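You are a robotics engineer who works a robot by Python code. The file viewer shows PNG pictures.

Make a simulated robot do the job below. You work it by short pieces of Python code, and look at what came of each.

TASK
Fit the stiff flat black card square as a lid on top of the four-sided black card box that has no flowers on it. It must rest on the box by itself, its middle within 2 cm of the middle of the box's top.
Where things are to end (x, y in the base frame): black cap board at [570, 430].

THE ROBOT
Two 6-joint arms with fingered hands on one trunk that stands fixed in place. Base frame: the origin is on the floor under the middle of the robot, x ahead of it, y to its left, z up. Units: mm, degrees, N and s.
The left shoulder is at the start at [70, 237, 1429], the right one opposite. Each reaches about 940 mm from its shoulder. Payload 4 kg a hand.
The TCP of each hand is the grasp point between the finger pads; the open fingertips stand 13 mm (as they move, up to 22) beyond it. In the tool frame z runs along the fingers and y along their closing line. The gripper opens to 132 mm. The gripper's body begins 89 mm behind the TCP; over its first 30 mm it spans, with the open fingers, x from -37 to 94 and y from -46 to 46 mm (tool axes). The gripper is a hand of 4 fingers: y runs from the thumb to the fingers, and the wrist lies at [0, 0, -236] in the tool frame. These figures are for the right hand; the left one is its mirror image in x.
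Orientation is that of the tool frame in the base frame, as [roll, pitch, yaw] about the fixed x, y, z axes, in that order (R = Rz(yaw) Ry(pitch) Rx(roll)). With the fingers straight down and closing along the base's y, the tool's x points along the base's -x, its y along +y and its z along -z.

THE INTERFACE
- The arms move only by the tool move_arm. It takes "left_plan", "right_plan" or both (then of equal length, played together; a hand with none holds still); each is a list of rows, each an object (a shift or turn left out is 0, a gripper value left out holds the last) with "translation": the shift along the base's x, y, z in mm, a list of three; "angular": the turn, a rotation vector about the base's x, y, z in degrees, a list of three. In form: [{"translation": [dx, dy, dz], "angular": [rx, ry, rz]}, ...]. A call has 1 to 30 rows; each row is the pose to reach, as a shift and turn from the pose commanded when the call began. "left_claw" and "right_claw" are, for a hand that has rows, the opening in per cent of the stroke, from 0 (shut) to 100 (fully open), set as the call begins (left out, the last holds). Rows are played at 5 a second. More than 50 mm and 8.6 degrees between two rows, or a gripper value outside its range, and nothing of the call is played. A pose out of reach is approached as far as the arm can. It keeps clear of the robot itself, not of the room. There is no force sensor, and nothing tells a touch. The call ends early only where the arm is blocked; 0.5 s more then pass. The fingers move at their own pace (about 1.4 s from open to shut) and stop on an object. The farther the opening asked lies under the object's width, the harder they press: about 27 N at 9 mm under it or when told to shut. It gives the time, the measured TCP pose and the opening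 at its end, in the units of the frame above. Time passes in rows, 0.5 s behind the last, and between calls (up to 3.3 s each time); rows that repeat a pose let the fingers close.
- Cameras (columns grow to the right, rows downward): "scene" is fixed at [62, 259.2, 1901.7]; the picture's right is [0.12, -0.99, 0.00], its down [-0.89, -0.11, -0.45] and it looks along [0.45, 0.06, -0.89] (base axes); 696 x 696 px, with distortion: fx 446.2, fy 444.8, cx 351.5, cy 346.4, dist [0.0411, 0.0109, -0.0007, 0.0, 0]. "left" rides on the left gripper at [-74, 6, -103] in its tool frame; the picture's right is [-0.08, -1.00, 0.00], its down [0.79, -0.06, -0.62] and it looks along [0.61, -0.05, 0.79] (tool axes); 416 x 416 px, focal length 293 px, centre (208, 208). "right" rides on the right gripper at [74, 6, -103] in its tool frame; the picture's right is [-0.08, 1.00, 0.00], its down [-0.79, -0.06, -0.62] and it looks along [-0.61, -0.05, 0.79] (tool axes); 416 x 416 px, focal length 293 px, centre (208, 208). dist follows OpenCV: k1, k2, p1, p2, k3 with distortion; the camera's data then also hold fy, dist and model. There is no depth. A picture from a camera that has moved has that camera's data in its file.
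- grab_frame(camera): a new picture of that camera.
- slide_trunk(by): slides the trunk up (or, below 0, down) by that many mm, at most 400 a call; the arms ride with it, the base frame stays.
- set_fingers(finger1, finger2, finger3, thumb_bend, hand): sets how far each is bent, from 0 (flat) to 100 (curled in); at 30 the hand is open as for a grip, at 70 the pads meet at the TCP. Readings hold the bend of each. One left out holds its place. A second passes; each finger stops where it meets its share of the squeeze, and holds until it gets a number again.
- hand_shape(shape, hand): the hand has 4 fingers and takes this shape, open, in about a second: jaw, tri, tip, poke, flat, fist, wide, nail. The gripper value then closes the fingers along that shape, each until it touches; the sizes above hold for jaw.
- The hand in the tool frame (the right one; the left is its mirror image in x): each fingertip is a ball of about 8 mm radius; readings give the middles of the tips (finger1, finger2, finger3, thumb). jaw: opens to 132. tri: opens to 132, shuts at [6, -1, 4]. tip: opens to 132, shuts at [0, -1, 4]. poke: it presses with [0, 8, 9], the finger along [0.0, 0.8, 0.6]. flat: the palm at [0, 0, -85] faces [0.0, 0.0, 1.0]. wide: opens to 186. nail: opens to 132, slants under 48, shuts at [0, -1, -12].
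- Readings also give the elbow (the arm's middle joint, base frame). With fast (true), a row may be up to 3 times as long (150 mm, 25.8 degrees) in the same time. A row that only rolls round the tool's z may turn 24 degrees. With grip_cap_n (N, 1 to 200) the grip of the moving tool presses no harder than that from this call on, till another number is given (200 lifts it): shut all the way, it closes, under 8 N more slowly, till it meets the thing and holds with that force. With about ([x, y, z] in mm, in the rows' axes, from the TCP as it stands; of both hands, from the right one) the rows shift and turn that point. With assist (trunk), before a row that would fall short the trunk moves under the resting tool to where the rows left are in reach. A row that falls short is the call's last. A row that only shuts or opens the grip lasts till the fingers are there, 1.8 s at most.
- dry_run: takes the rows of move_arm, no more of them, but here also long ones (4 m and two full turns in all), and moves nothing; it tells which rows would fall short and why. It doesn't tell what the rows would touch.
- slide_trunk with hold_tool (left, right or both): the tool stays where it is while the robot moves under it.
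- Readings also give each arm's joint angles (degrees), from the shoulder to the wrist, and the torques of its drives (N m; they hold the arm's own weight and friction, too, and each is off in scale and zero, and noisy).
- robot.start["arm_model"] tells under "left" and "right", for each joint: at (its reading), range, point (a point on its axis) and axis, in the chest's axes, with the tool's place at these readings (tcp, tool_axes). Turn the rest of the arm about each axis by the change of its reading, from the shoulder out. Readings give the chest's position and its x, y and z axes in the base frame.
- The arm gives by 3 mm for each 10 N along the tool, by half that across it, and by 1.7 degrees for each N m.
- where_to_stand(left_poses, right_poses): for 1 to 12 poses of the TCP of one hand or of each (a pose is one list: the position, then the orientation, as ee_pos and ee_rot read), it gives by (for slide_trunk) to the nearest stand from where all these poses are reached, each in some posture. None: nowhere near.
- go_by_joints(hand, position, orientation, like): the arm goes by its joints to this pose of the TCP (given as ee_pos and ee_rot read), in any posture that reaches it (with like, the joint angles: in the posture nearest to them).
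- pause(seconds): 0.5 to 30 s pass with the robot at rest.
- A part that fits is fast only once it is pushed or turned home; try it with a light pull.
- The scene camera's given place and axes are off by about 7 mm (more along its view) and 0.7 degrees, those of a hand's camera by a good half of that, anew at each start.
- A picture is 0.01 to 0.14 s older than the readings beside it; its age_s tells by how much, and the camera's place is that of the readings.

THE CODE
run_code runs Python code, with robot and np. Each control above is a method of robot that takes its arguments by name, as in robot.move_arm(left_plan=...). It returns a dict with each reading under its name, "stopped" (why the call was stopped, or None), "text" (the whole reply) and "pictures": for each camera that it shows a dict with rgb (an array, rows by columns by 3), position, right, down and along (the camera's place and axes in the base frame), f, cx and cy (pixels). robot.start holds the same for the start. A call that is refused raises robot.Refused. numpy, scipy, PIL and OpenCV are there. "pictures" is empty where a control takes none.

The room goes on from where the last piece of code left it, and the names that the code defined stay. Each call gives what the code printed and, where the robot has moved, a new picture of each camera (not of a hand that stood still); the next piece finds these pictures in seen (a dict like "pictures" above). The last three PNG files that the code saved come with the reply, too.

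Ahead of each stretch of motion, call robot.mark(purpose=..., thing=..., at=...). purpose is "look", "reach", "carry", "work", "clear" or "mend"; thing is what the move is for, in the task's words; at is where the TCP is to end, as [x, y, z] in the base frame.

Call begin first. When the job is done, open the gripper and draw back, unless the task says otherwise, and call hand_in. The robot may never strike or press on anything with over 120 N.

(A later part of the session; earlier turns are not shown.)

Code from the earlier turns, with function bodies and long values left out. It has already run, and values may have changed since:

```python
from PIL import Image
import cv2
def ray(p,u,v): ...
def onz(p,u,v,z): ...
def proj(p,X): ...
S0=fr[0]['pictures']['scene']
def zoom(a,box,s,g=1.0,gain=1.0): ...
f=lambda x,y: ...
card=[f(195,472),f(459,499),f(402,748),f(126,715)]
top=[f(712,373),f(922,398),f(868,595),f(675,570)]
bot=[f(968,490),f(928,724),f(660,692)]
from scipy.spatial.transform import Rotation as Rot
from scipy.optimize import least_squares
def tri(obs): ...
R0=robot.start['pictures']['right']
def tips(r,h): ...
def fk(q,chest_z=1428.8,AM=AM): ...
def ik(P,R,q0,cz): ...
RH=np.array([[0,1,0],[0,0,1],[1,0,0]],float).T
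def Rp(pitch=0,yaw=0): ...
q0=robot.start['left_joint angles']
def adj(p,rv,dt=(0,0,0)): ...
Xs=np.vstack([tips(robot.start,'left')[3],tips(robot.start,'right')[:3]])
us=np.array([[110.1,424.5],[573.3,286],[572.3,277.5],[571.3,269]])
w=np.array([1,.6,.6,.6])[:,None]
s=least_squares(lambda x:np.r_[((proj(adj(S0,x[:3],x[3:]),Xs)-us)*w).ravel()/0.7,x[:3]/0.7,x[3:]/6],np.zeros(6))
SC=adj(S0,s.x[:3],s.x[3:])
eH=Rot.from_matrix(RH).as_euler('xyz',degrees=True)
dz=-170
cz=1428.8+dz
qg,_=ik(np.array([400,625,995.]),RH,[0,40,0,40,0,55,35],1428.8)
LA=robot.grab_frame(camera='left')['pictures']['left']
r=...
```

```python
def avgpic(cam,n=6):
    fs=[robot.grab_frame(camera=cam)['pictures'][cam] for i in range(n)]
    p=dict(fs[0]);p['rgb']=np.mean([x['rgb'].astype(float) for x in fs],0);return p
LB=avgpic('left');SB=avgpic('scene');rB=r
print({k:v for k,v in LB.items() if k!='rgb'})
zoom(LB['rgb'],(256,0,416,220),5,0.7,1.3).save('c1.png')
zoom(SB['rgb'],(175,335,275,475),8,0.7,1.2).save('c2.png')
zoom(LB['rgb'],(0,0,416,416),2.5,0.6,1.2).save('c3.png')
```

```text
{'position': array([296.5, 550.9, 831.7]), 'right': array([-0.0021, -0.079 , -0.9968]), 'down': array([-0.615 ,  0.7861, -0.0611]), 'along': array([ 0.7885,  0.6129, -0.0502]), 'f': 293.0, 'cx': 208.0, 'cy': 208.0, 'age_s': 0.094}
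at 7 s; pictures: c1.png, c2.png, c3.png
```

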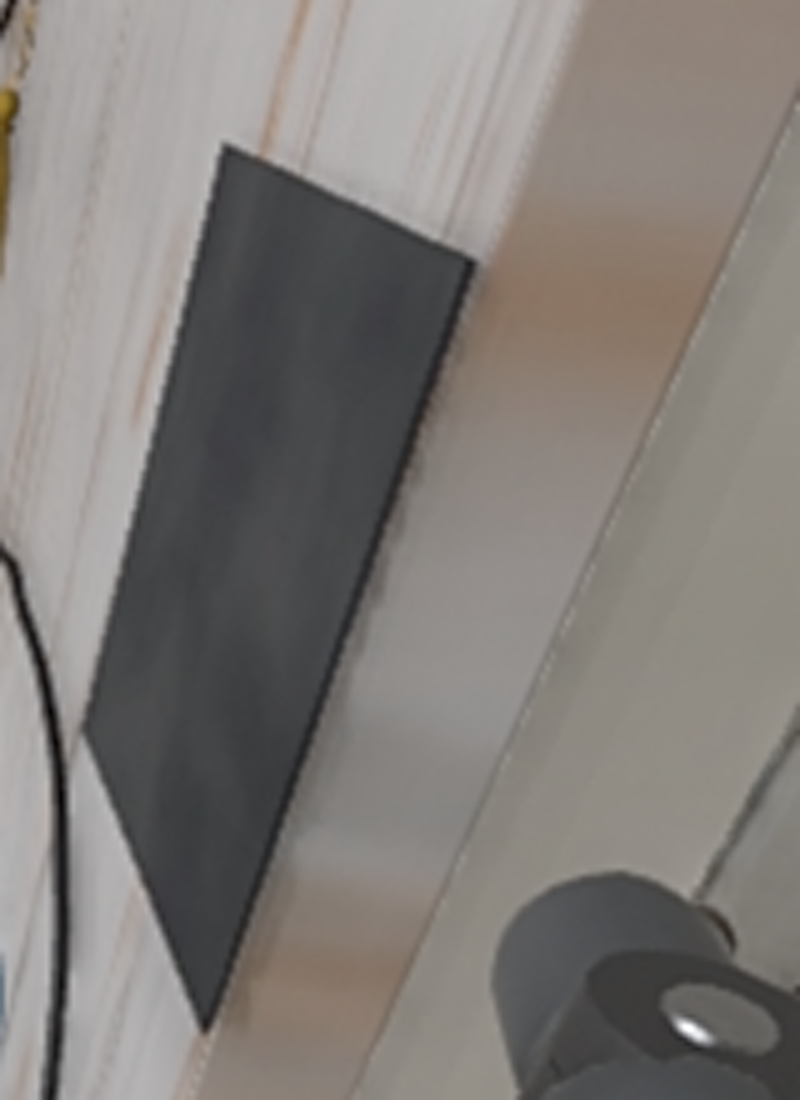

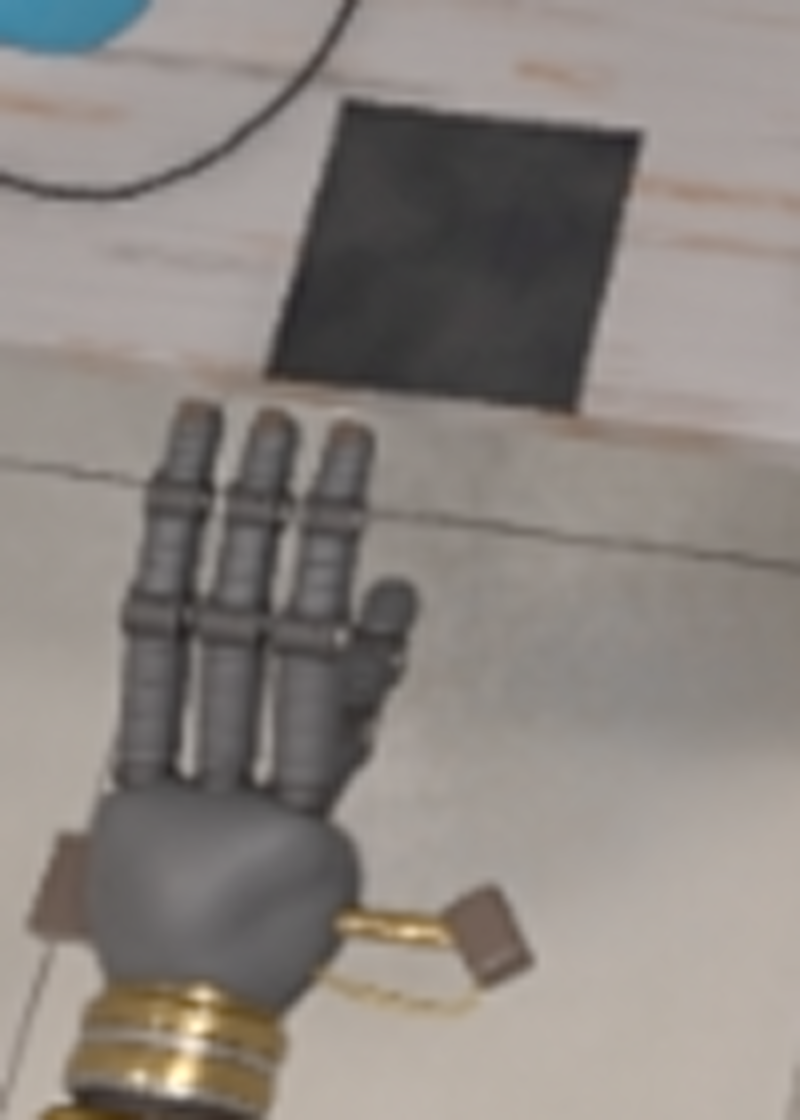

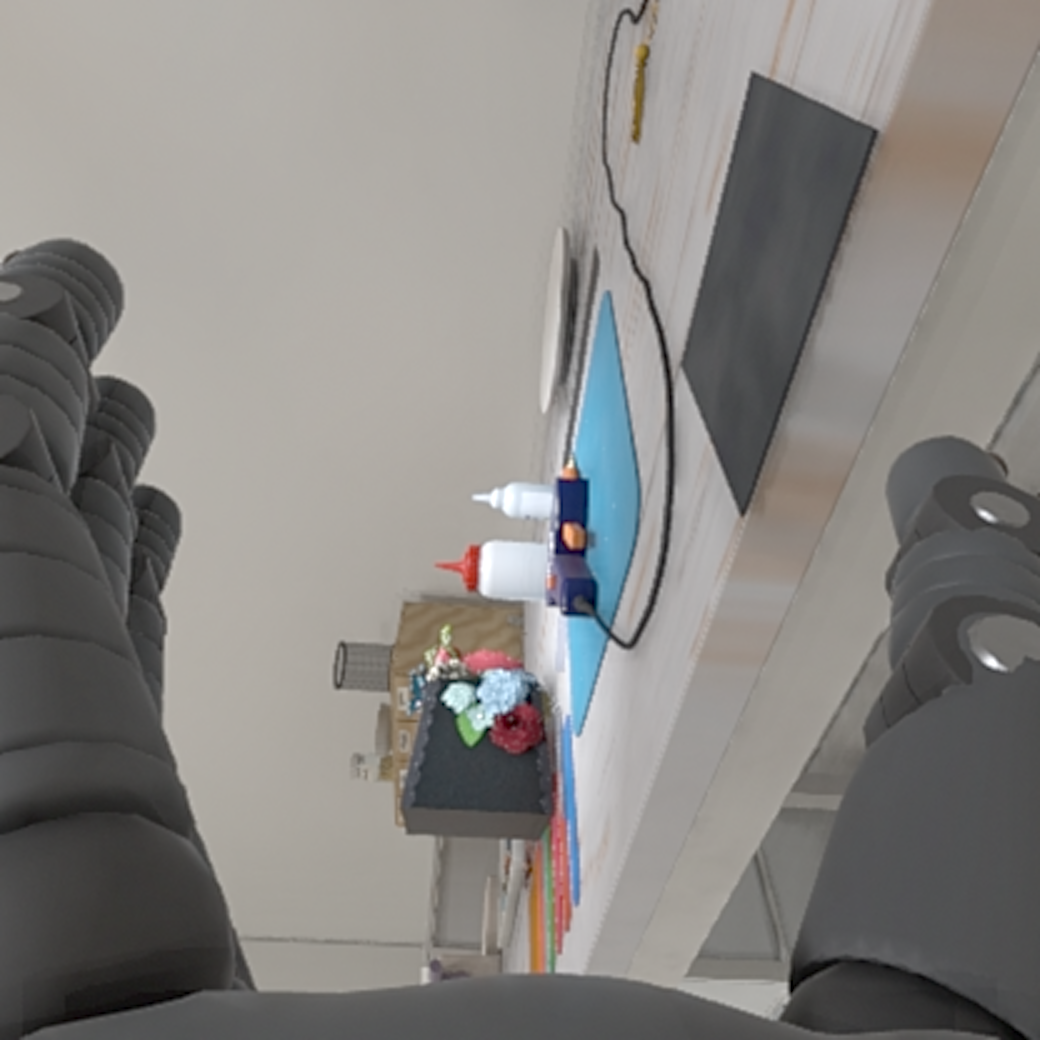

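```python
g=lambda x,y:(256+x/5-0.5,y/5-0.5)
h=lambda x,y:(175+x/8-0.5,335+y/8-0.5)
cl=[g(82,730),g(223,143),g(472,260),g(204,1034)]
cs=[h(341,98),h(645,131),h(577,415),h(266,378)]
for a,b in zip(cl,cs): print(tri([(LB,*a),(SC,*b)]))
print(proj(SC,tips(rB,'left')),[h(197,425),h(271,436),h(349,446),h(389,607)])
def onx(p,u,v,x):
    o,r=ray(p,u,v); return o+r*(x-o[0])/r[0]
for z in (745,750,755):
    print(z,[onz(LB,*a,z).round(1) for a in cl],'edge',onz(LB,*g(583,0),z).round(1),onz(LB,*g(195,1100),z).round(1))
for x in (475,480): print('slab low',onx(LB,*g(800,92),x).round(1),onx(LB,*g(350,1100),x).round(1))
for x in (500,520,540,560): print('apron low',onx(LB,*g(800,705),x).round(1),onx(LB,690/2.5,972/2.5,x).round(1))
print('leg foot',onz(SC,325,446,0).round(),onz(SC,338,448,0).round())
zoom(SB['rgb'],(295,375,375,465),10,0.9,1.2).save('c1.png')
# common features between the two hand pictures
for a,b in [((505/2,463/2),(436/2.5,566/2.5)),((528/2,409/2),(473/2.5,497/2.5)),((640/2,598/2),(580/2.5,735/2.5)),((663/2,249/2),(609/2.5,291/2.5))]:
    print(tri([(LA,*a),(LB,*b)]))
```

```text
(array([587.52081127, 688.85174753, 751.25853204]), [array([-0.6,  2.1]), array([ 0.8, -0.1])])
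(array([589.35558645, 579.23647431, 750.27908808]), [array([-1.2,  2.4]), array([0.7, 0.2])])
(array([478.95284879, 577.72180873, 750.30617271]), [array([-1.8,  2.9]), array([0.6, 0.1])])
(array([478.2880687 , 686.6339851 , 751.07814092]), [array([-0.3,  1.5]), array([ 0.4, -0.1])])
[[218.53770728 390.1742994 ]
 [208.72053132 389.56255567]
 [199.2019223  387.87754632]
 [223.61152424 410.06364684]] [(199.125, 387.625), (208.375, 389.0), (218.125, 390.25), (223.125, 410.375)]
745 [array([609.6, 696.7, 745. ]), array([606.4, 578.9, 745. ]), array([489.9, 577.7, 745. ]), array([492.4, 695.6, 745. ])] edge [484.5 552.3 745. ] [487.4 706.  745. ]
750 [array([591.5, 688.3, 750. ]), array([588.6, 577.3, 750. ]), array([478.7, 576.2, 750. ]), array([481.1, 687.3, 750. ])] edge [473.6 552.2 750. ] [476.4 697.  750. ]
755 [array([573.5, 679.9, 755. ]), array([570.7, 575.7, 755. ]), array([467.6, 574.6, 755. ]), array([469.8, 678.9, 755. ])] edge [462.8 552.2 755. ] [465.4 688.1 755. ]
slab low [475.  558.  723.9] [475.  694.  725.9]
slab low [480.  558.2 720.8] [480. 698. 723.]
apron low [500.  633.3 669.1] [ 500.  1088.7  672.7]
apron low [520.  641.4 653.1] [ 520.  1141.6  657. ]
apron low [540.  649.4 637.1] [ 540.  1194.4  641.4]
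apron low [560.  657.5 621.2] [ 560.  1247.3  625.8]
leg foot [529. 393.   0.] [528. 336.   0.]
(array([763.32883644, 969.60499742, 869.25473262]), [array([ 0. , -0.3]), array([-0. ,  0.3])])
(array([819.89942663, 936.7342348 , 841.89213309]), [array([ 0.1, -0.6]), array([-0.1,  0.5])])
(array([ 628.17174991, 1009.03581038,  749.82417682]), [array([-0. , -0.4]), array([-0. ,  0.4])])
(array([831.56266943, 747.23689971, 748.59704178]), [array([ 0.1, -0.6]), array([-0.1,  0.6])])
at 7 s; pictures: c1.png
```

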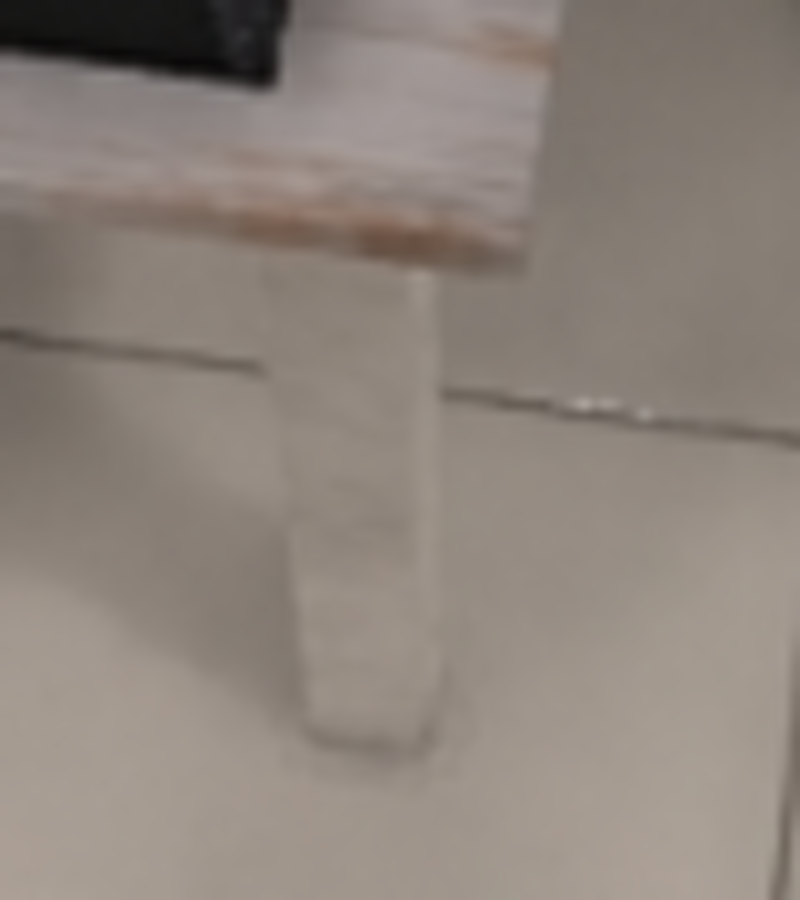

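```python
robot.mark(purpose='reach',thing='black card square',at=[523,633,751])
r=robot.set_fingers(finger1=70,finger2=70,finger3=70,thumb_bend=8,hand='left')
def show(r):
    print(r['stopped'],{k[5:]:r[k] for k in r if k.startswith('left_')})
show(r);print(tips(r,'left').round(1))
```

```text
None {'ee_pos': [400.6, 624.7, 824.3], 'ee_rot': [90.1, 0.2, 89.9], 'finger_gap': 108.5, 'shape': 'fingers', 'bend': [56.0, 56.0, 56.0, 31.0], 'fingertips': [[-22.9, 29.8, 9.7], [0.1, 28.7, 10.5], [22.5, 28.8, 10.3], [0.3, -91.4, -6.0]], 'joint angles': [-41.0, 55.7, 0.0, 76.0, 44.9, 49.9, 15.4], 'joint torques': [1.33, 13.47, -1.18, 2.19, -0.01, 1.07, 0.09], 'elbow': [-36.8, 533.5, 1083.3]}
[[410.3 601.9 854.2]
 [411.2 624.9 853. ]
 [411.  647.3 853. ]
 [394.4 624.7 732.9]]
at 8 s; pictures: scene, left
```

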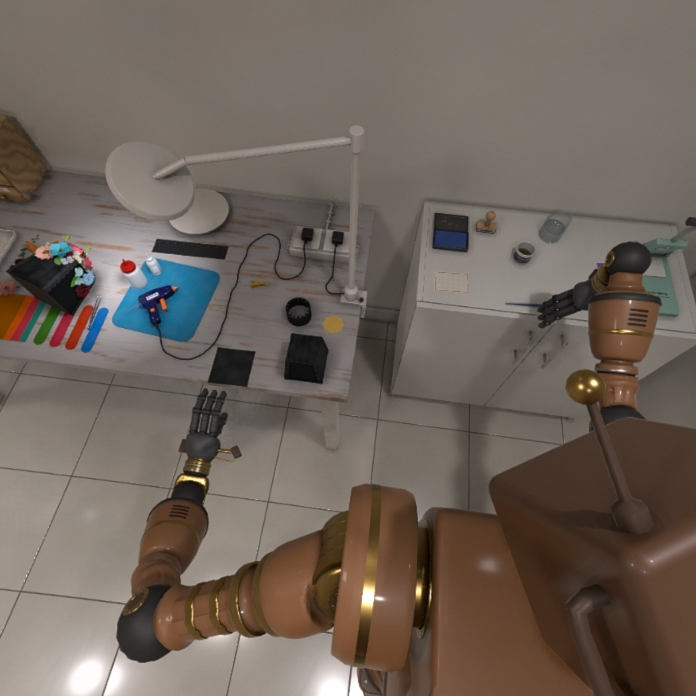

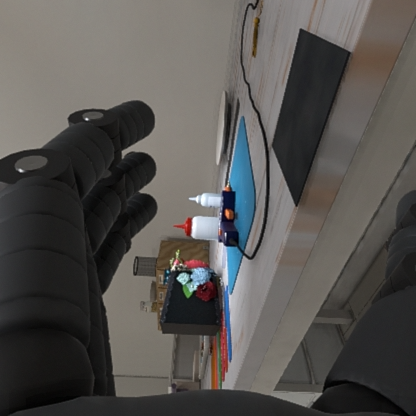

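```python
cmd={'p':np.array([400.,625,825])}
def path(wps,step=30,ease=True):
    pts=[cmd['p']]+[np.array(w,float) for w in wps]
    rows=[]
    for a,b in zip(pts[:-1],pts[1:]):
        n=max(1,int(np.ceil(np.linalg.norm(b-a)/step)))
        rows+=[a+(b-a)*(i+1)/n for i in range(n)]
    return rows
def go(rows,**kw):
    plan=[{'translation':[float(x) for x in (np.array(w)-cmd['p'])]} for w in rows]
    r=robot.move_arm(left_plan=plan,**kw);cmd['p']=np.array(rows[-1],float);show(r);print(tips(r,'left').round(1));return r
r=go([(410,627,808),(428,631,786),(445,633,772),(455,633,768)])
```

```text
None {'ee_pos': [453.5, 632.5, 769.6], 'ee_rot': [90.1, 0.2, 89.9], 'finger_gap': 90.1, 'shape': 'fingers', 'bend': [70.0, 70.0, 70.0, 22.0], 'fingertips': [[-22.7, 8.5, 5.2], [-0.5, 8.1, 4.7], [22.6, 8.5, 5.1], [0.0, -93.6, -7.0]], 'joint angles': [-19.2, 43.8, 0.0, 56.6, 17.4, 48.9, 30.7], 'joint torques': [4.58, 16.88, -1.42, 3.33, 0.11, 0.92, 0.13], 'elbow': [16.6, 486.3, 1003.9]}
[[458.7 609.8 778.2]
 [458.2 632.  777.7]
 [458.7 655.1 778. ]
 [446.3 632.2 676. ]]
at 10 s; pictures: scene, left
```

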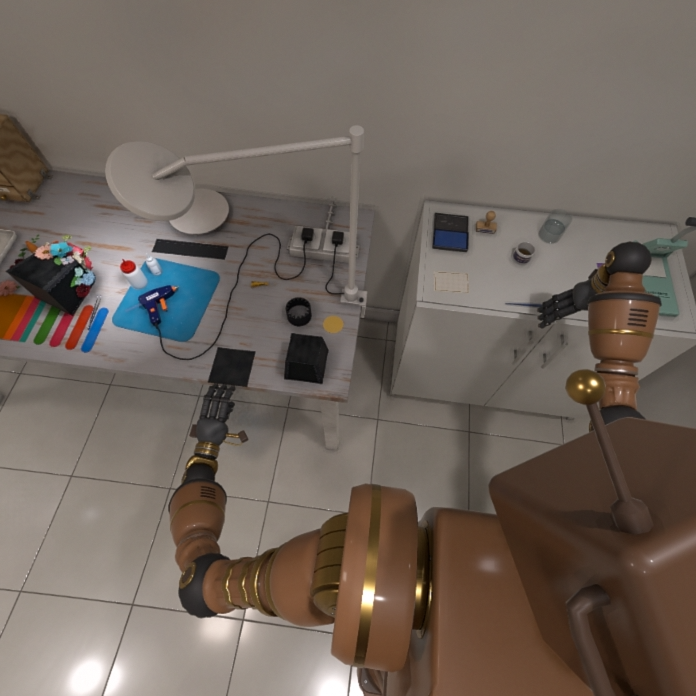

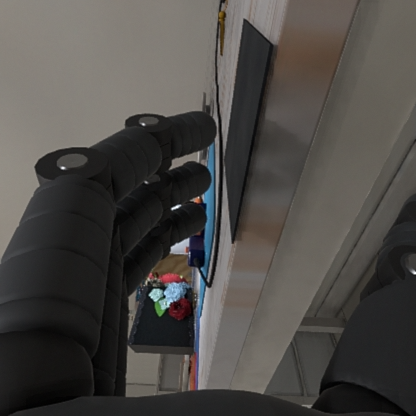

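```python
LC=avgpic('left');rC=r
zoom(LC['rgb'],(170,0,416,340),4,0.7,1.5).save('c1.png')
zoom(LB['rgb'],(216,0,416,416),3,0.7,1.5).save('c2.png')
print(LC['position'])
```

```text
[350.9 558.2 775.9]
at 10 s; pictures: c1.png, c2.png
```

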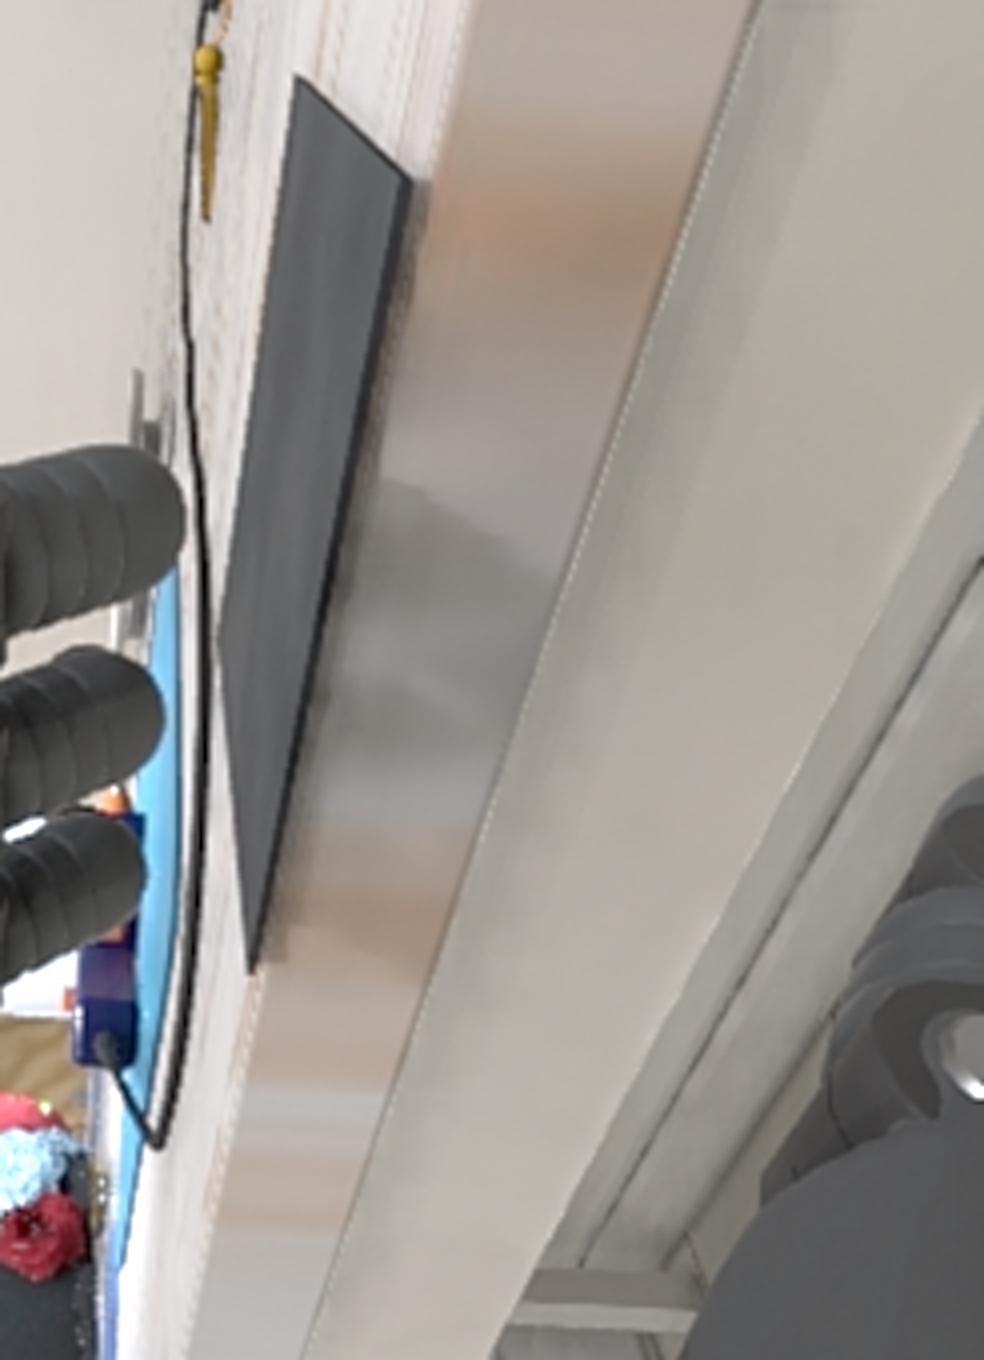

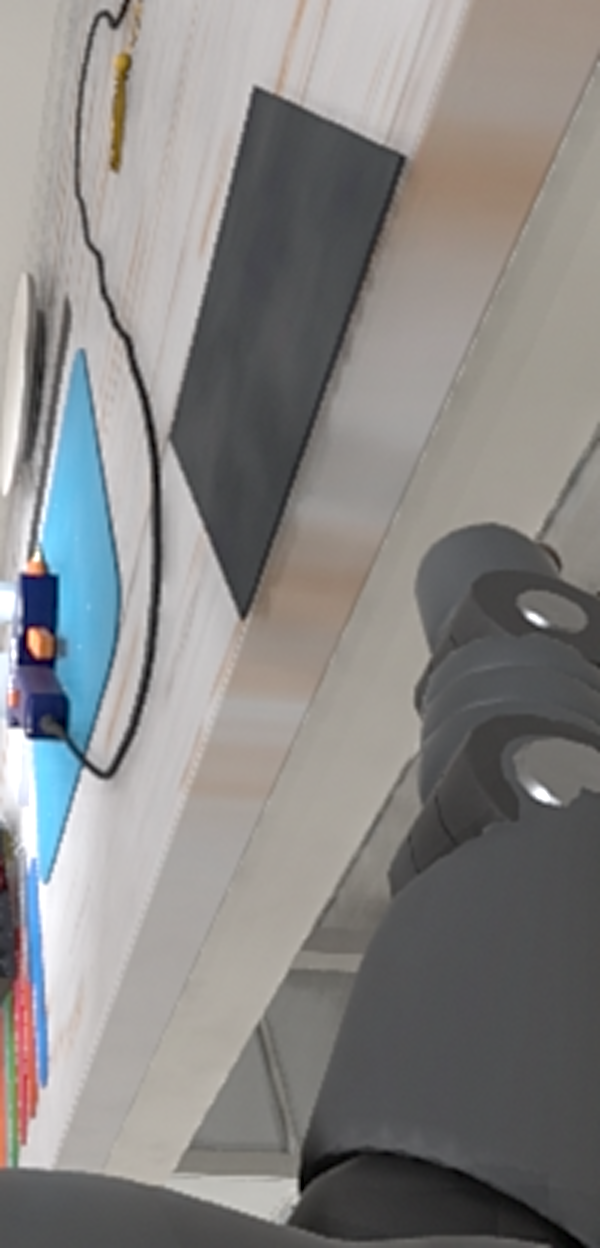

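```python
c=lambda x,y:(170+x/4-0.5,y/4-0.5)
b=lambda x,y:(216+x/3-0.5,y/3-0.5)
def plane(p,a,bb):
    o,r1=ray(p,*a);_,r2=ray(p,*bb);n=np.cross(r1,r2);n/=np.linalg.norm(n);return n,n@o
def line_at(pl1,pl2,y):
    A=np.array([pl1[0],pl2[0],[0,1,0]]);return np.linalg.solve(A,[pl1[1],pl2[1],y])
for nm,a,bb in [('apron',(c(984,405),c(497,1345)),(b(600,420),b(175,1170))),('slab low',(c(757,0),c(303,1355)),(g(800,92),g(350,1100))),('slab top',(c(468,0),c(190,1350)),(g(583,0),g(195,1100)))]:
    print(nm,[line_at(plane(LC,*a),plane(LB,*bb),y).round(1) for y in (600,700,800)])
cc=[c(218,640),c(298,75),c(402,180),c(249,972)]
for a,bb,d in zip(cl,cc,cs): print(tri([(LB,*a),(LC,*bb)])[0].round(1),tri([(SC,*d),(LC,*bb)])[0].round(1))
T=tips(rC,'left');im=zoom(LC['rgb'],(150,90,250,250),6,0.6,1.5);a=np.array(im)
for t in T[:3]:
    u=proj(LC,t)[0];d=(t-LC['position'])@LC['along']
    cv2.circle(a,(int((u[0]+.5-150)*6),int((u[1]+.5-90)*6)),int(8*293/d*6),(255,0,0),1)
Image.fromarray(a).save('c1.png')
```

```text
apron [array([518.5, 600. , 654.2]), array([524.8, 700. , 650.5]), array([531.2, 800. , 646.7])]
slab low [array([479.1, 600. , 722. ]), array([480.2, 700. , 722.9]), array([481.2, 800. , 723.8])]
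slab top [array([480.9, 600. , 747.1]), array([481.8, 700. , 747.6]), array([482.6, 800. , 748. ])]
[593.  688.6 749.8] [588.3 688.8 750.6]
[593.6 577.6 748.6] [589.8 579.2 749.5]
[478.1 576.  750.3] [479.  577.6 750.5]
[483.1 688.  749.7] [479.3 686.3 750.6]
at 10 s; pictures: c1.png
```

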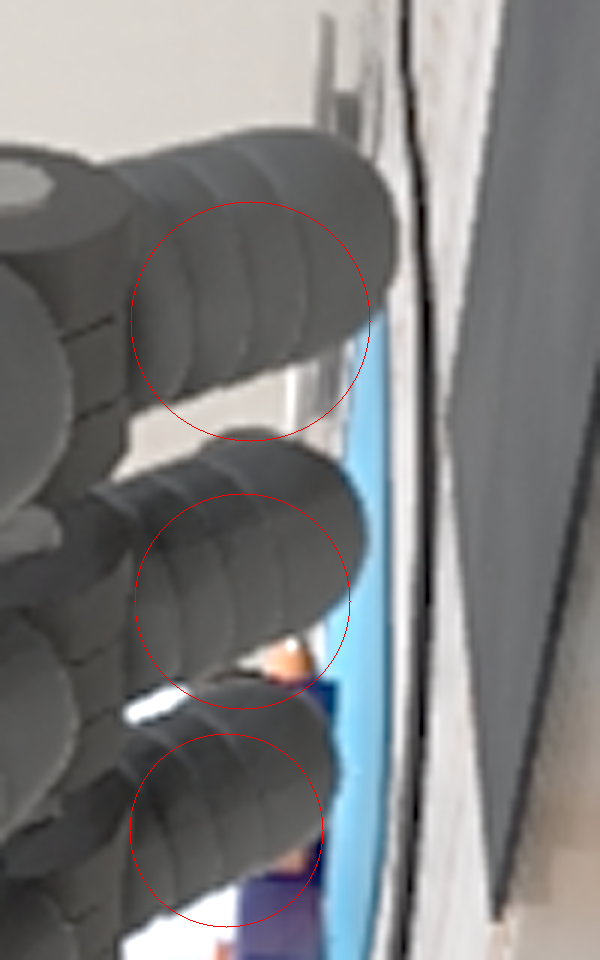

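```python
def ony(p,u,v,y):
    o,r=ray(p,u,v); return o+r*(y-o[1])/r[1]
Rr=Rot.from_euler('xyz',rC['left_ee_rot'],degrees=True).as_matrix()
sil=[c(965,785),c(905,890),c(858,950),c(828,1060),c(765,1180),c(715,1270),c(690,1340),(320,385)]
for yy in (632.5,626):
    P=np.array([(ony(LC,*u,yy)-rC['left_ee_pos'])@Rr for u in sil])
    W=P@Rp(8).T+[520,633,750]
    print(yy,P[:,1:].round().tolist(),W[:,[0,2]].round().tolist())
```

```text
632.5 [[-98.0, 13.0], [-80.0, -8.0], [-70.0, -18.0], [-60.0, -33.0], [-48.0, -46.0], [-41.0, -55.0], [-37.0, -60.0], [-27.0, -73.0]] [[519.0, 651.0], [501.0, 672.0], [492.0, 684.0], [479.0, 696.0], [467.0, 709.0], [460.0, 717.0], [455.0, 722.0], [444.0, 734.0]]
626 [[-89.0, 3.0], [-72.0, -17.0], [-63.0, -26.0], [-54.0, -39.0], [-44.0, -51.0], [-37.0, -59.0], [-33.0, -64.0], [-24.0, -76.0]] [[510.0, 661.0], [493.0, 681.0], [486.0, 691.0], [474.0, 702.0], [463.0, 714.0], [457.0, 722.0], [452.0, 726.0], [442.0, 737.0]]
at 10 s; pictures: none, as the robot has not moved
```

```python
cmd['pitch']=0.
def go(rows,**kw):
    plan=[{'translation':[float(x) for x in (np.array(w[:3])-cmd['p'])],'angular':[0.,float(w[3]-cmd['pitch']),0.]} for w in rows]
    r=robot.move_arm(left_plan=plan,**kw);cmd['p']=np.array(rows[-1][:3],float);cmd['pitch']=float(rows[-1][3]);show(r);print(tips(r,'left').round(1));return r
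robot.mark(purpose='reach',thing='black card square',at=[518,634,752])
r=go([(470,633,767,4),(490,634,765,8),(507,634,762,10),(516,634,757,10),(518,634,752,10)])
LD=avgpic('left',3);zoom(LD['rgb'],(130,0,416,340),3.5,0.6,1.5).save('c1.png')
```

```text
None {'ee_pos': [518.9, 633.3, 752.7], 'ee_rot': [99.9, -0.2, 89.8], 'finger_gap': 91.0, 'shape': 'fingers', 'bend': [70.0, 70.0, 70.0, 24.0], 'fingertips': [[-22.7, 8.5, 5.2], [-0.5, 8.1, 4.7], [22.6, 8.5, 5.1], [0.5, -95.3, -7.6]], 'joint angles': [-10.1, 43.4, 0.0, 55.2, 0.2, 35.1, 43.0], 'joint torques': [6.26, 17.37, -1.35, 4.47, 0.2, 0.71, 0.05], 'elbow': [51.8, 481.2, 995.9]}
[[525.4 610.6 760.1]
 [524.9 632.8 759.9]
 [525.5 655.9 760.3]
 [495.  634.2 660.1]]
at 11 s; pictures: scene, left, c1.png
```

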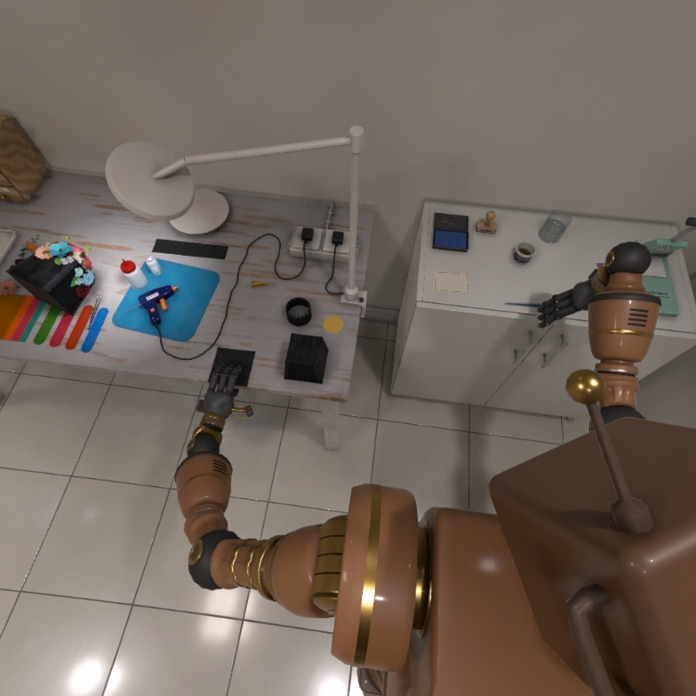

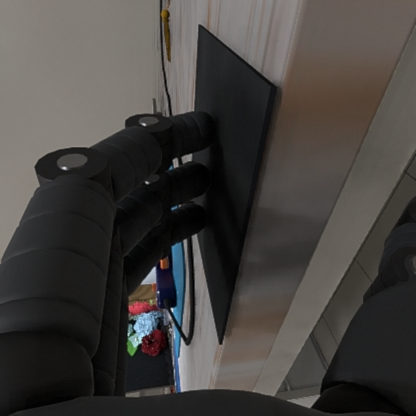

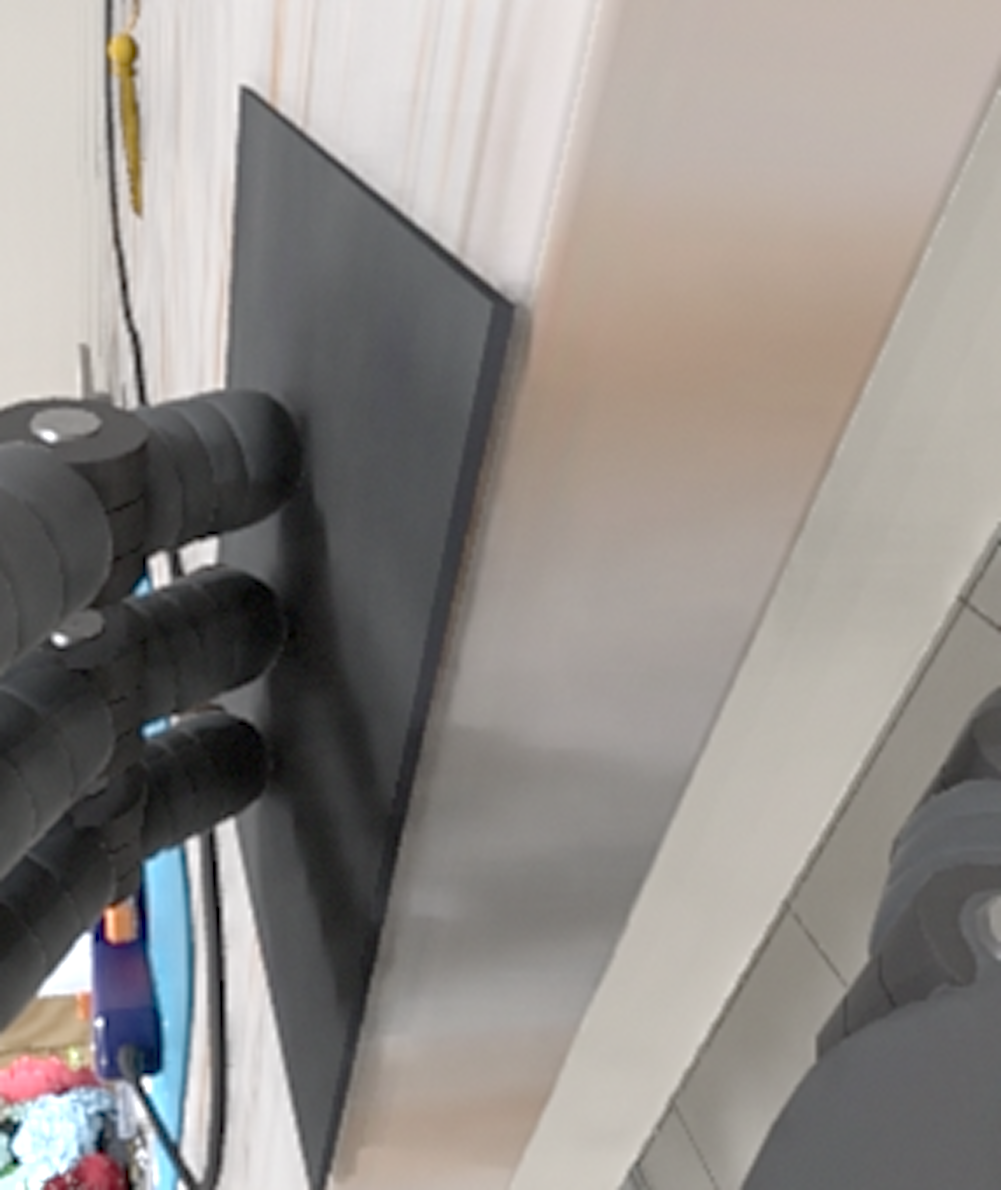

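```python
robot.mark(purpose='work',thing='black card square',at=[482,634,749])
r=go([(518,634,749,10),(515,634,748.5,10),(507,634,748.5,10),(497,634,748.5,10),(488,634,748.5,10),(482,634,748.5,10)])
LE=avgpic('left',3);rE=r;zoom(LE['rgb'],(130,0,416,340),3.5,0.6,1.5).save('c1.png')
SE=avgpic('scene',4);zoom(SE['rgb'],(185,335,285,435),9,0.7,1.2).save('c2.png')
```

```text
None {'ee_pos': [484.2, 635.2, 751.5], 'ee_rot': [99.7, -0.2, 89.8], 'finger_gap': 90.0, 'shape': 'fingers', 'bend': [70.0, 70.0, 71.0, 25.0], 'fingertips': [[-22.6, 6.1, 5.3], [-0.3, 7.4, 4.9], [22.9, 6.9, 5.1], [0.5, -95.3, -7.6]], 'joint angles': [-16.5, 45.1, 0.0, 58.7, 8.0, 36.5, 38.4], 'joint torques': [1.57, 14.62, -1.26, 1.64, -0.28, -0.15, 0.06], 'elbow': [30.4, 490.3, 1005.3]}
[[490.4 612.6 756.5]
 [490.3 634.9 758. ]
 [490.5 658.1 757.5]
 [460.7 636.1 658.8]]
at 13 s; pictures: scene, left, c1.png, c2.png
```

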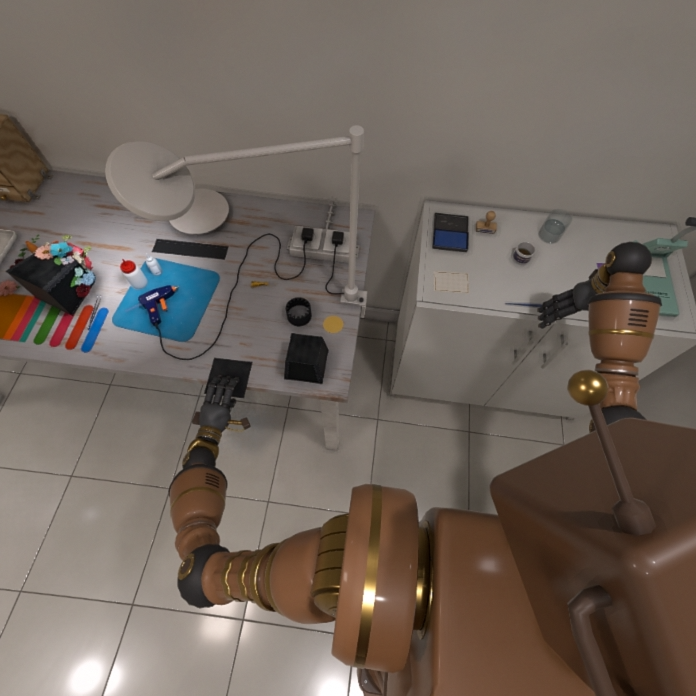

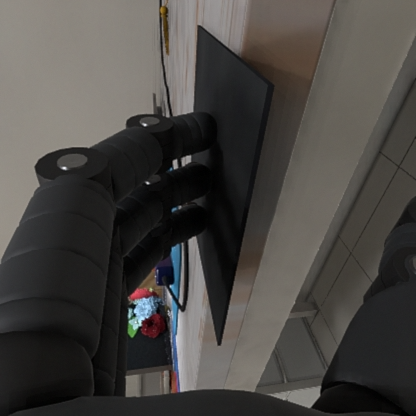

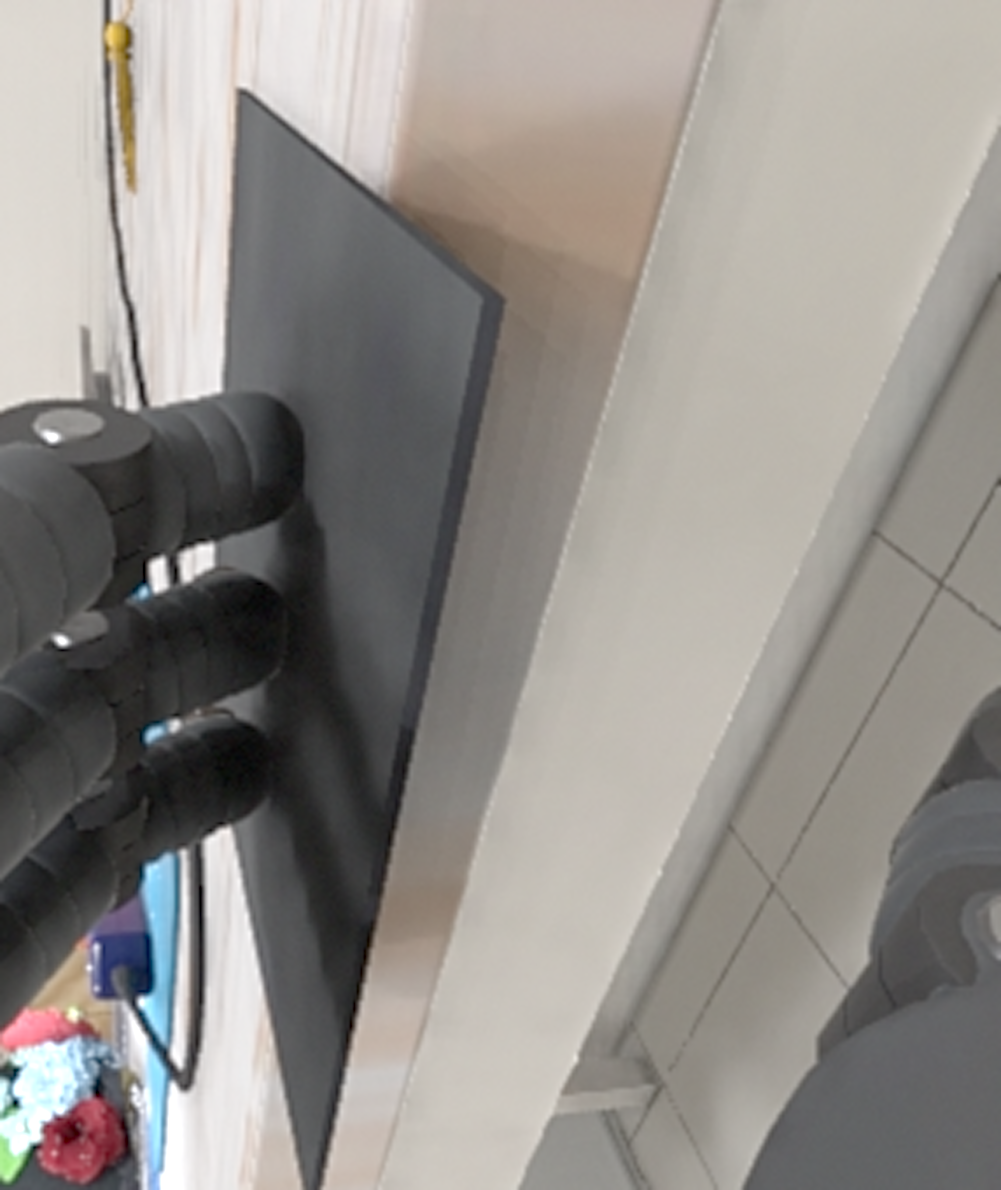

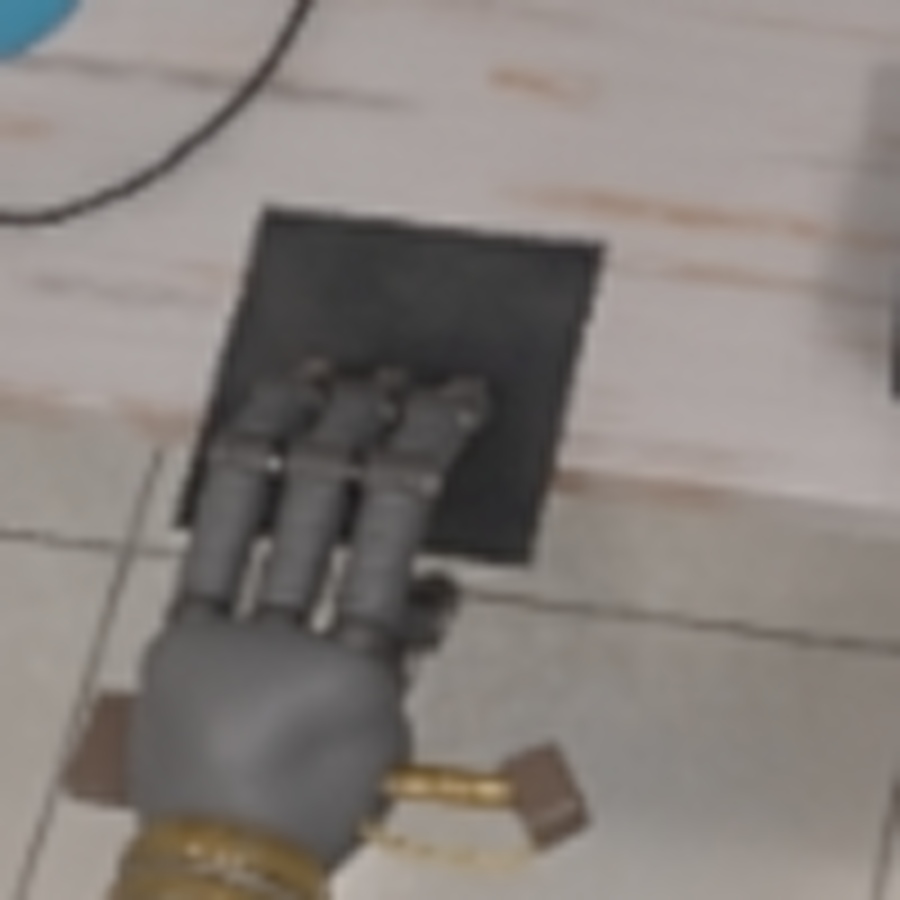

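```python
d_=lambda x,y:(130+x/3.5-0.5,y/3.5-0.5)
e_=lambda x,y:(185+x/9-0.5,335+y/9-0.5)
k_=lambda x,y:(150+x/6-0.5,90+y/6-0.5)
def hadj(p,x):
    B=np.array([p['right'],p['down'],p['along']]).T
    return adj(p,B@x[:3],B@x[3:])
def sq(c,s=110.):
    cx,cy,z,a=c;R=Rot.from_euler('z',a,degrees=True).as_matrix()
    return np.array([[1,1,0],[1,-1,0],[-1,-1,0],[-1,1,0]])*s/2@R.T+[cx,cy,z]
cd=[None,d_(243,86),d_(494,304),None]
ce=[None,d_(240,88),d_(482,296),None]
se=[e_(263,205),e_(606,243),e_(530,567),e_(173,527)]
ftl=[k_(289,238),k_(271,537),k_(252,772)]
fts=np.array([h(349,446),h(271,436),h(197,425),h(389,607)])
def resid(x,wt=1.):
    S=adj(S0,x[:3],x[3:6]);H=x[6:12];A=sq(x[12:16],x[20]);E=sq(np.r_[x[16:18],x[14],x[19]],x[20])
    R=[x[:3]/.7,x[3:6]/6,H[:3]/.4,H[3:]/3.5,[x[18]]]
    R+=[((proj(S,Xs)-us)/.7).ravel(),((proj(S,tips(rB,'left'))-fts)/.7).ravel(),((proj(S,A)-cs)/.4).ravel(),((proj(S,E)-se)/.4).ravel()]
    for p,o,Q in [(LB,cl,A),(LC,cc,A),(LD,cd,A),(LE,ce,E)]:
        P=proj(hadj(p,H),Q)
        for i in range(4):
            if o[i] is not None: R.append((P[i]-o[i])/1.2)
    R.append(wt*((proj(hadj(LC,H),tips(rC,'left')[:3])-ftl)/2).ravel())
    return np.concatenate(R)
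x0=np.r_[s.x,np.zeros(6),534,633,751,0,500,634,0,0,110]
for wt in (0,1):
    o=least_squares(resid,x0,args=(wt,));x=o.x
    print(wt,'scene',x[:6].round(2),'hand',x[6:12].round(2),'card0',x[12:16].round(1),'card1',x[[16,17,19]].round(1),'size',x[20].round(1),'cost',o.cost.round(1))
SC=adj(S0,x[:3],x[3:6]);HC=x[6:12].copy()
print(sq(np.r_[x[16:18],x[14],x[19]],x[20]).round(1))
print('edge',[line_at(plane(hadj(LE,HC),d_(412,0),d_(245,1150)),plane(hadj(LB,HC),g(583,0),g(195,1100)),y).round(1) for y in (600,680)])
```

```text
0 scene [-1.24 -0.17  0.47 -3.58 -2.2   5.8 ] hand [-0.52  0.08 -0.42 -1.12  1.36 -0.25] card0 [533.6 634.1 750.9   0.9] card1 [499.2 635.1   1.2] size 109.2 cost 9.8
1 scene [-0.98 -0.15  0.61 -3.29 -7.82  6.71] hand [-0.52  0.04 -0.46 -2.1   3.27 -0.32] card0 [533.  635.8 751.9   1. ] card1 [498.6 636.7   1.2] size 109.3 cost 13.6
[[552.1 692.6 751.9]
 [554.5 583.3 751.9]
 [445.2 580.9 751.9]
 [442.8 690.2 751.9]]
edge [array([475.5, 600. , 750.7]), array([468.4, 680. , 753.8])]
at 13 s; pictures: none, as the robot has not moved
```

```python
robot.mark(purpose='reach',thing='black card square',at=[448,636,752])
r=go([(481,634,755,9),(462,635,757,4),(449,636,754,0.5),(447.5,636,752,0)],left_claw=16)
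LF=avgpic('left',3);rF=r;zoom(LF['rgb'],(100,0,350,340),3.5,0.6,1.5).save('c1.png')
```

```text
None {'ee_pos': [446.6, 636.4, 753.5], 'ee_rot': [90.0, 0.1, 89.7], 'finger_gap': 20.8, 'shape': 'jaw', 'bend': [70.0, 70.0, 70.0, 57.0], 'fingertips': [[-23.3, 8.4, 6.6], [-0.3, 8.0, 5.9], [23.1, 8.4, 5.5], [0.6, -32.1, 3.7]], 'joint angles': [-15.9, 41.8, 0.0, 50.2, 13.0, 52.5, 32.8], 'joint torques': [3.72, 16.83, -1.25, 3.65, 0.3, 0.99, 0.06], 'elbow': [26.5, 474.0, 994.7]}
[[453.1 613.1 761.9]
 [452.5 636.1 761.5]
 [452.2 659.5 761.9]
 [450.3 636.9 721.4]]
at 14 s; pictures: scene, left, c1.png
```

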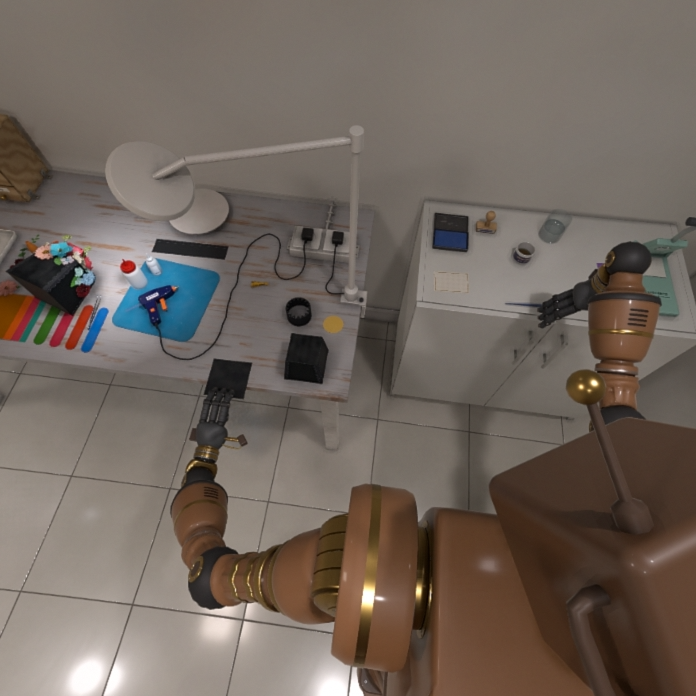

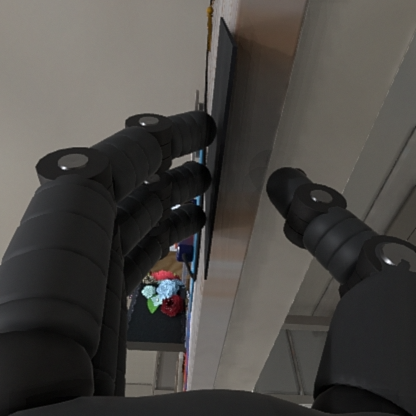

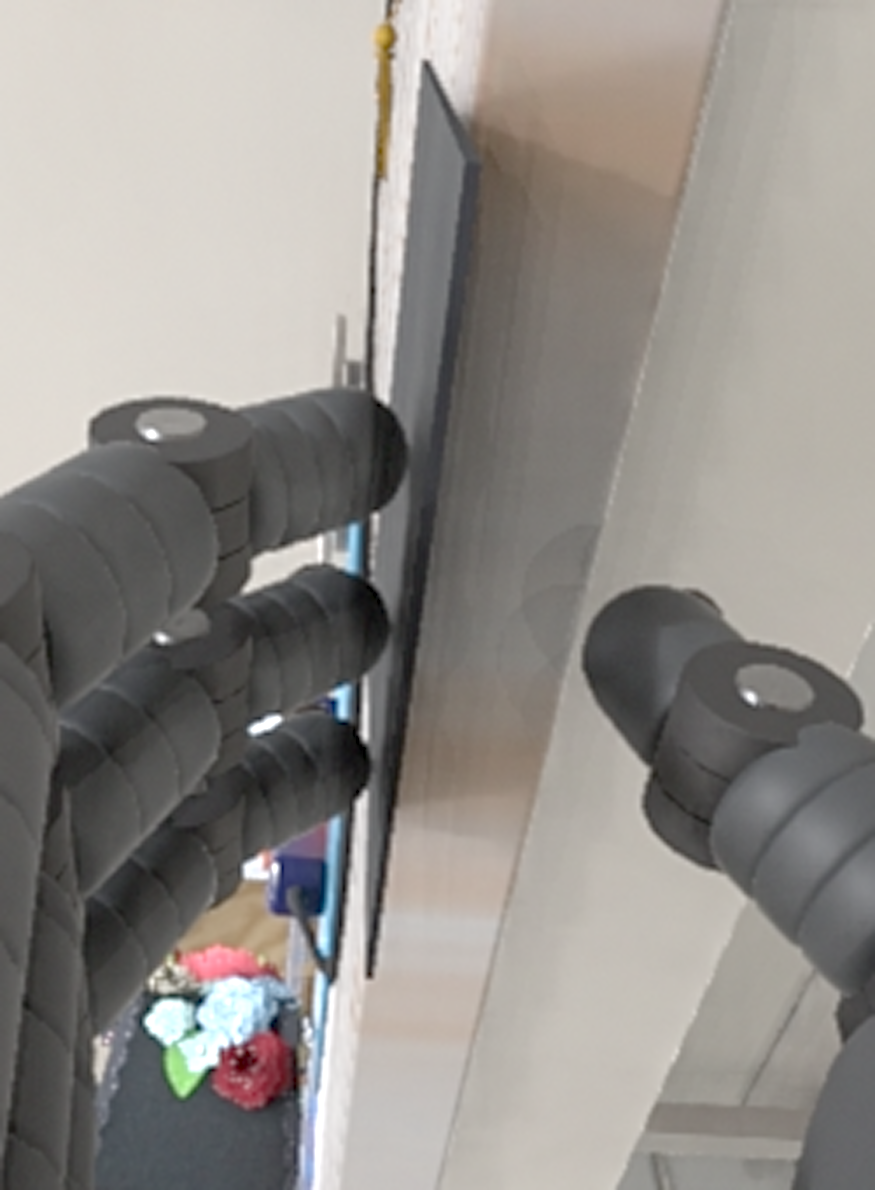

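```python
LF2=avgpic('left',3);SF=avgpic('scene',4)
print(np.abs(LF2['rgb']-LF['rgb']).mean(),LF2['position'],LF['position'])
zoom(SF['rgb'],(185,335,285,435),9,0.7,1.2).save('c2.png')
m_=lambda x,y:(100+x/3.5-0.5,y/3.5-0.5)
P=hadj(LF,HC);Q=sq(np.r_[x[16:18],x[14],x[19]],x[20])
a=np.array(zoom(LF2['rgb'],(100,0,350,340),3.5,0.6,1.5))
for u in proj(P,Q): cv2.circle(a,(int((u[0]+.5-100)*3.5),int((u[1]+.5)*3.5)),4,(0,255,0),1)
for t in tips(rF,'left'):
    u=proj(P,t)[0];d=(t-P['position'])@P['along']
    cv2.circle(a,(int((u[0]+.5-100)*3.5),int((u[1]+.5)*3.5)),int(8*293/d*3.5),(255,0,0),1)
Image.fromarray(a).save('c1.png')
print([onz(SC,*e_(*u),751.5).round(1) for u in [(263,205),(606,243),(530,567),(173,527)]])
```

```text
4.264930940787312 [343.3 563.1 759.6] [343.3 563.1 759.6]
[array([552.7, 692.7, 751.5]), array([554.8, 583.3, 751.5]), array([445.5, 580.6, 751.5]), array([443.4, 690. , 751.5])]
at 14 s; pictures: c2.png, c1.png
```

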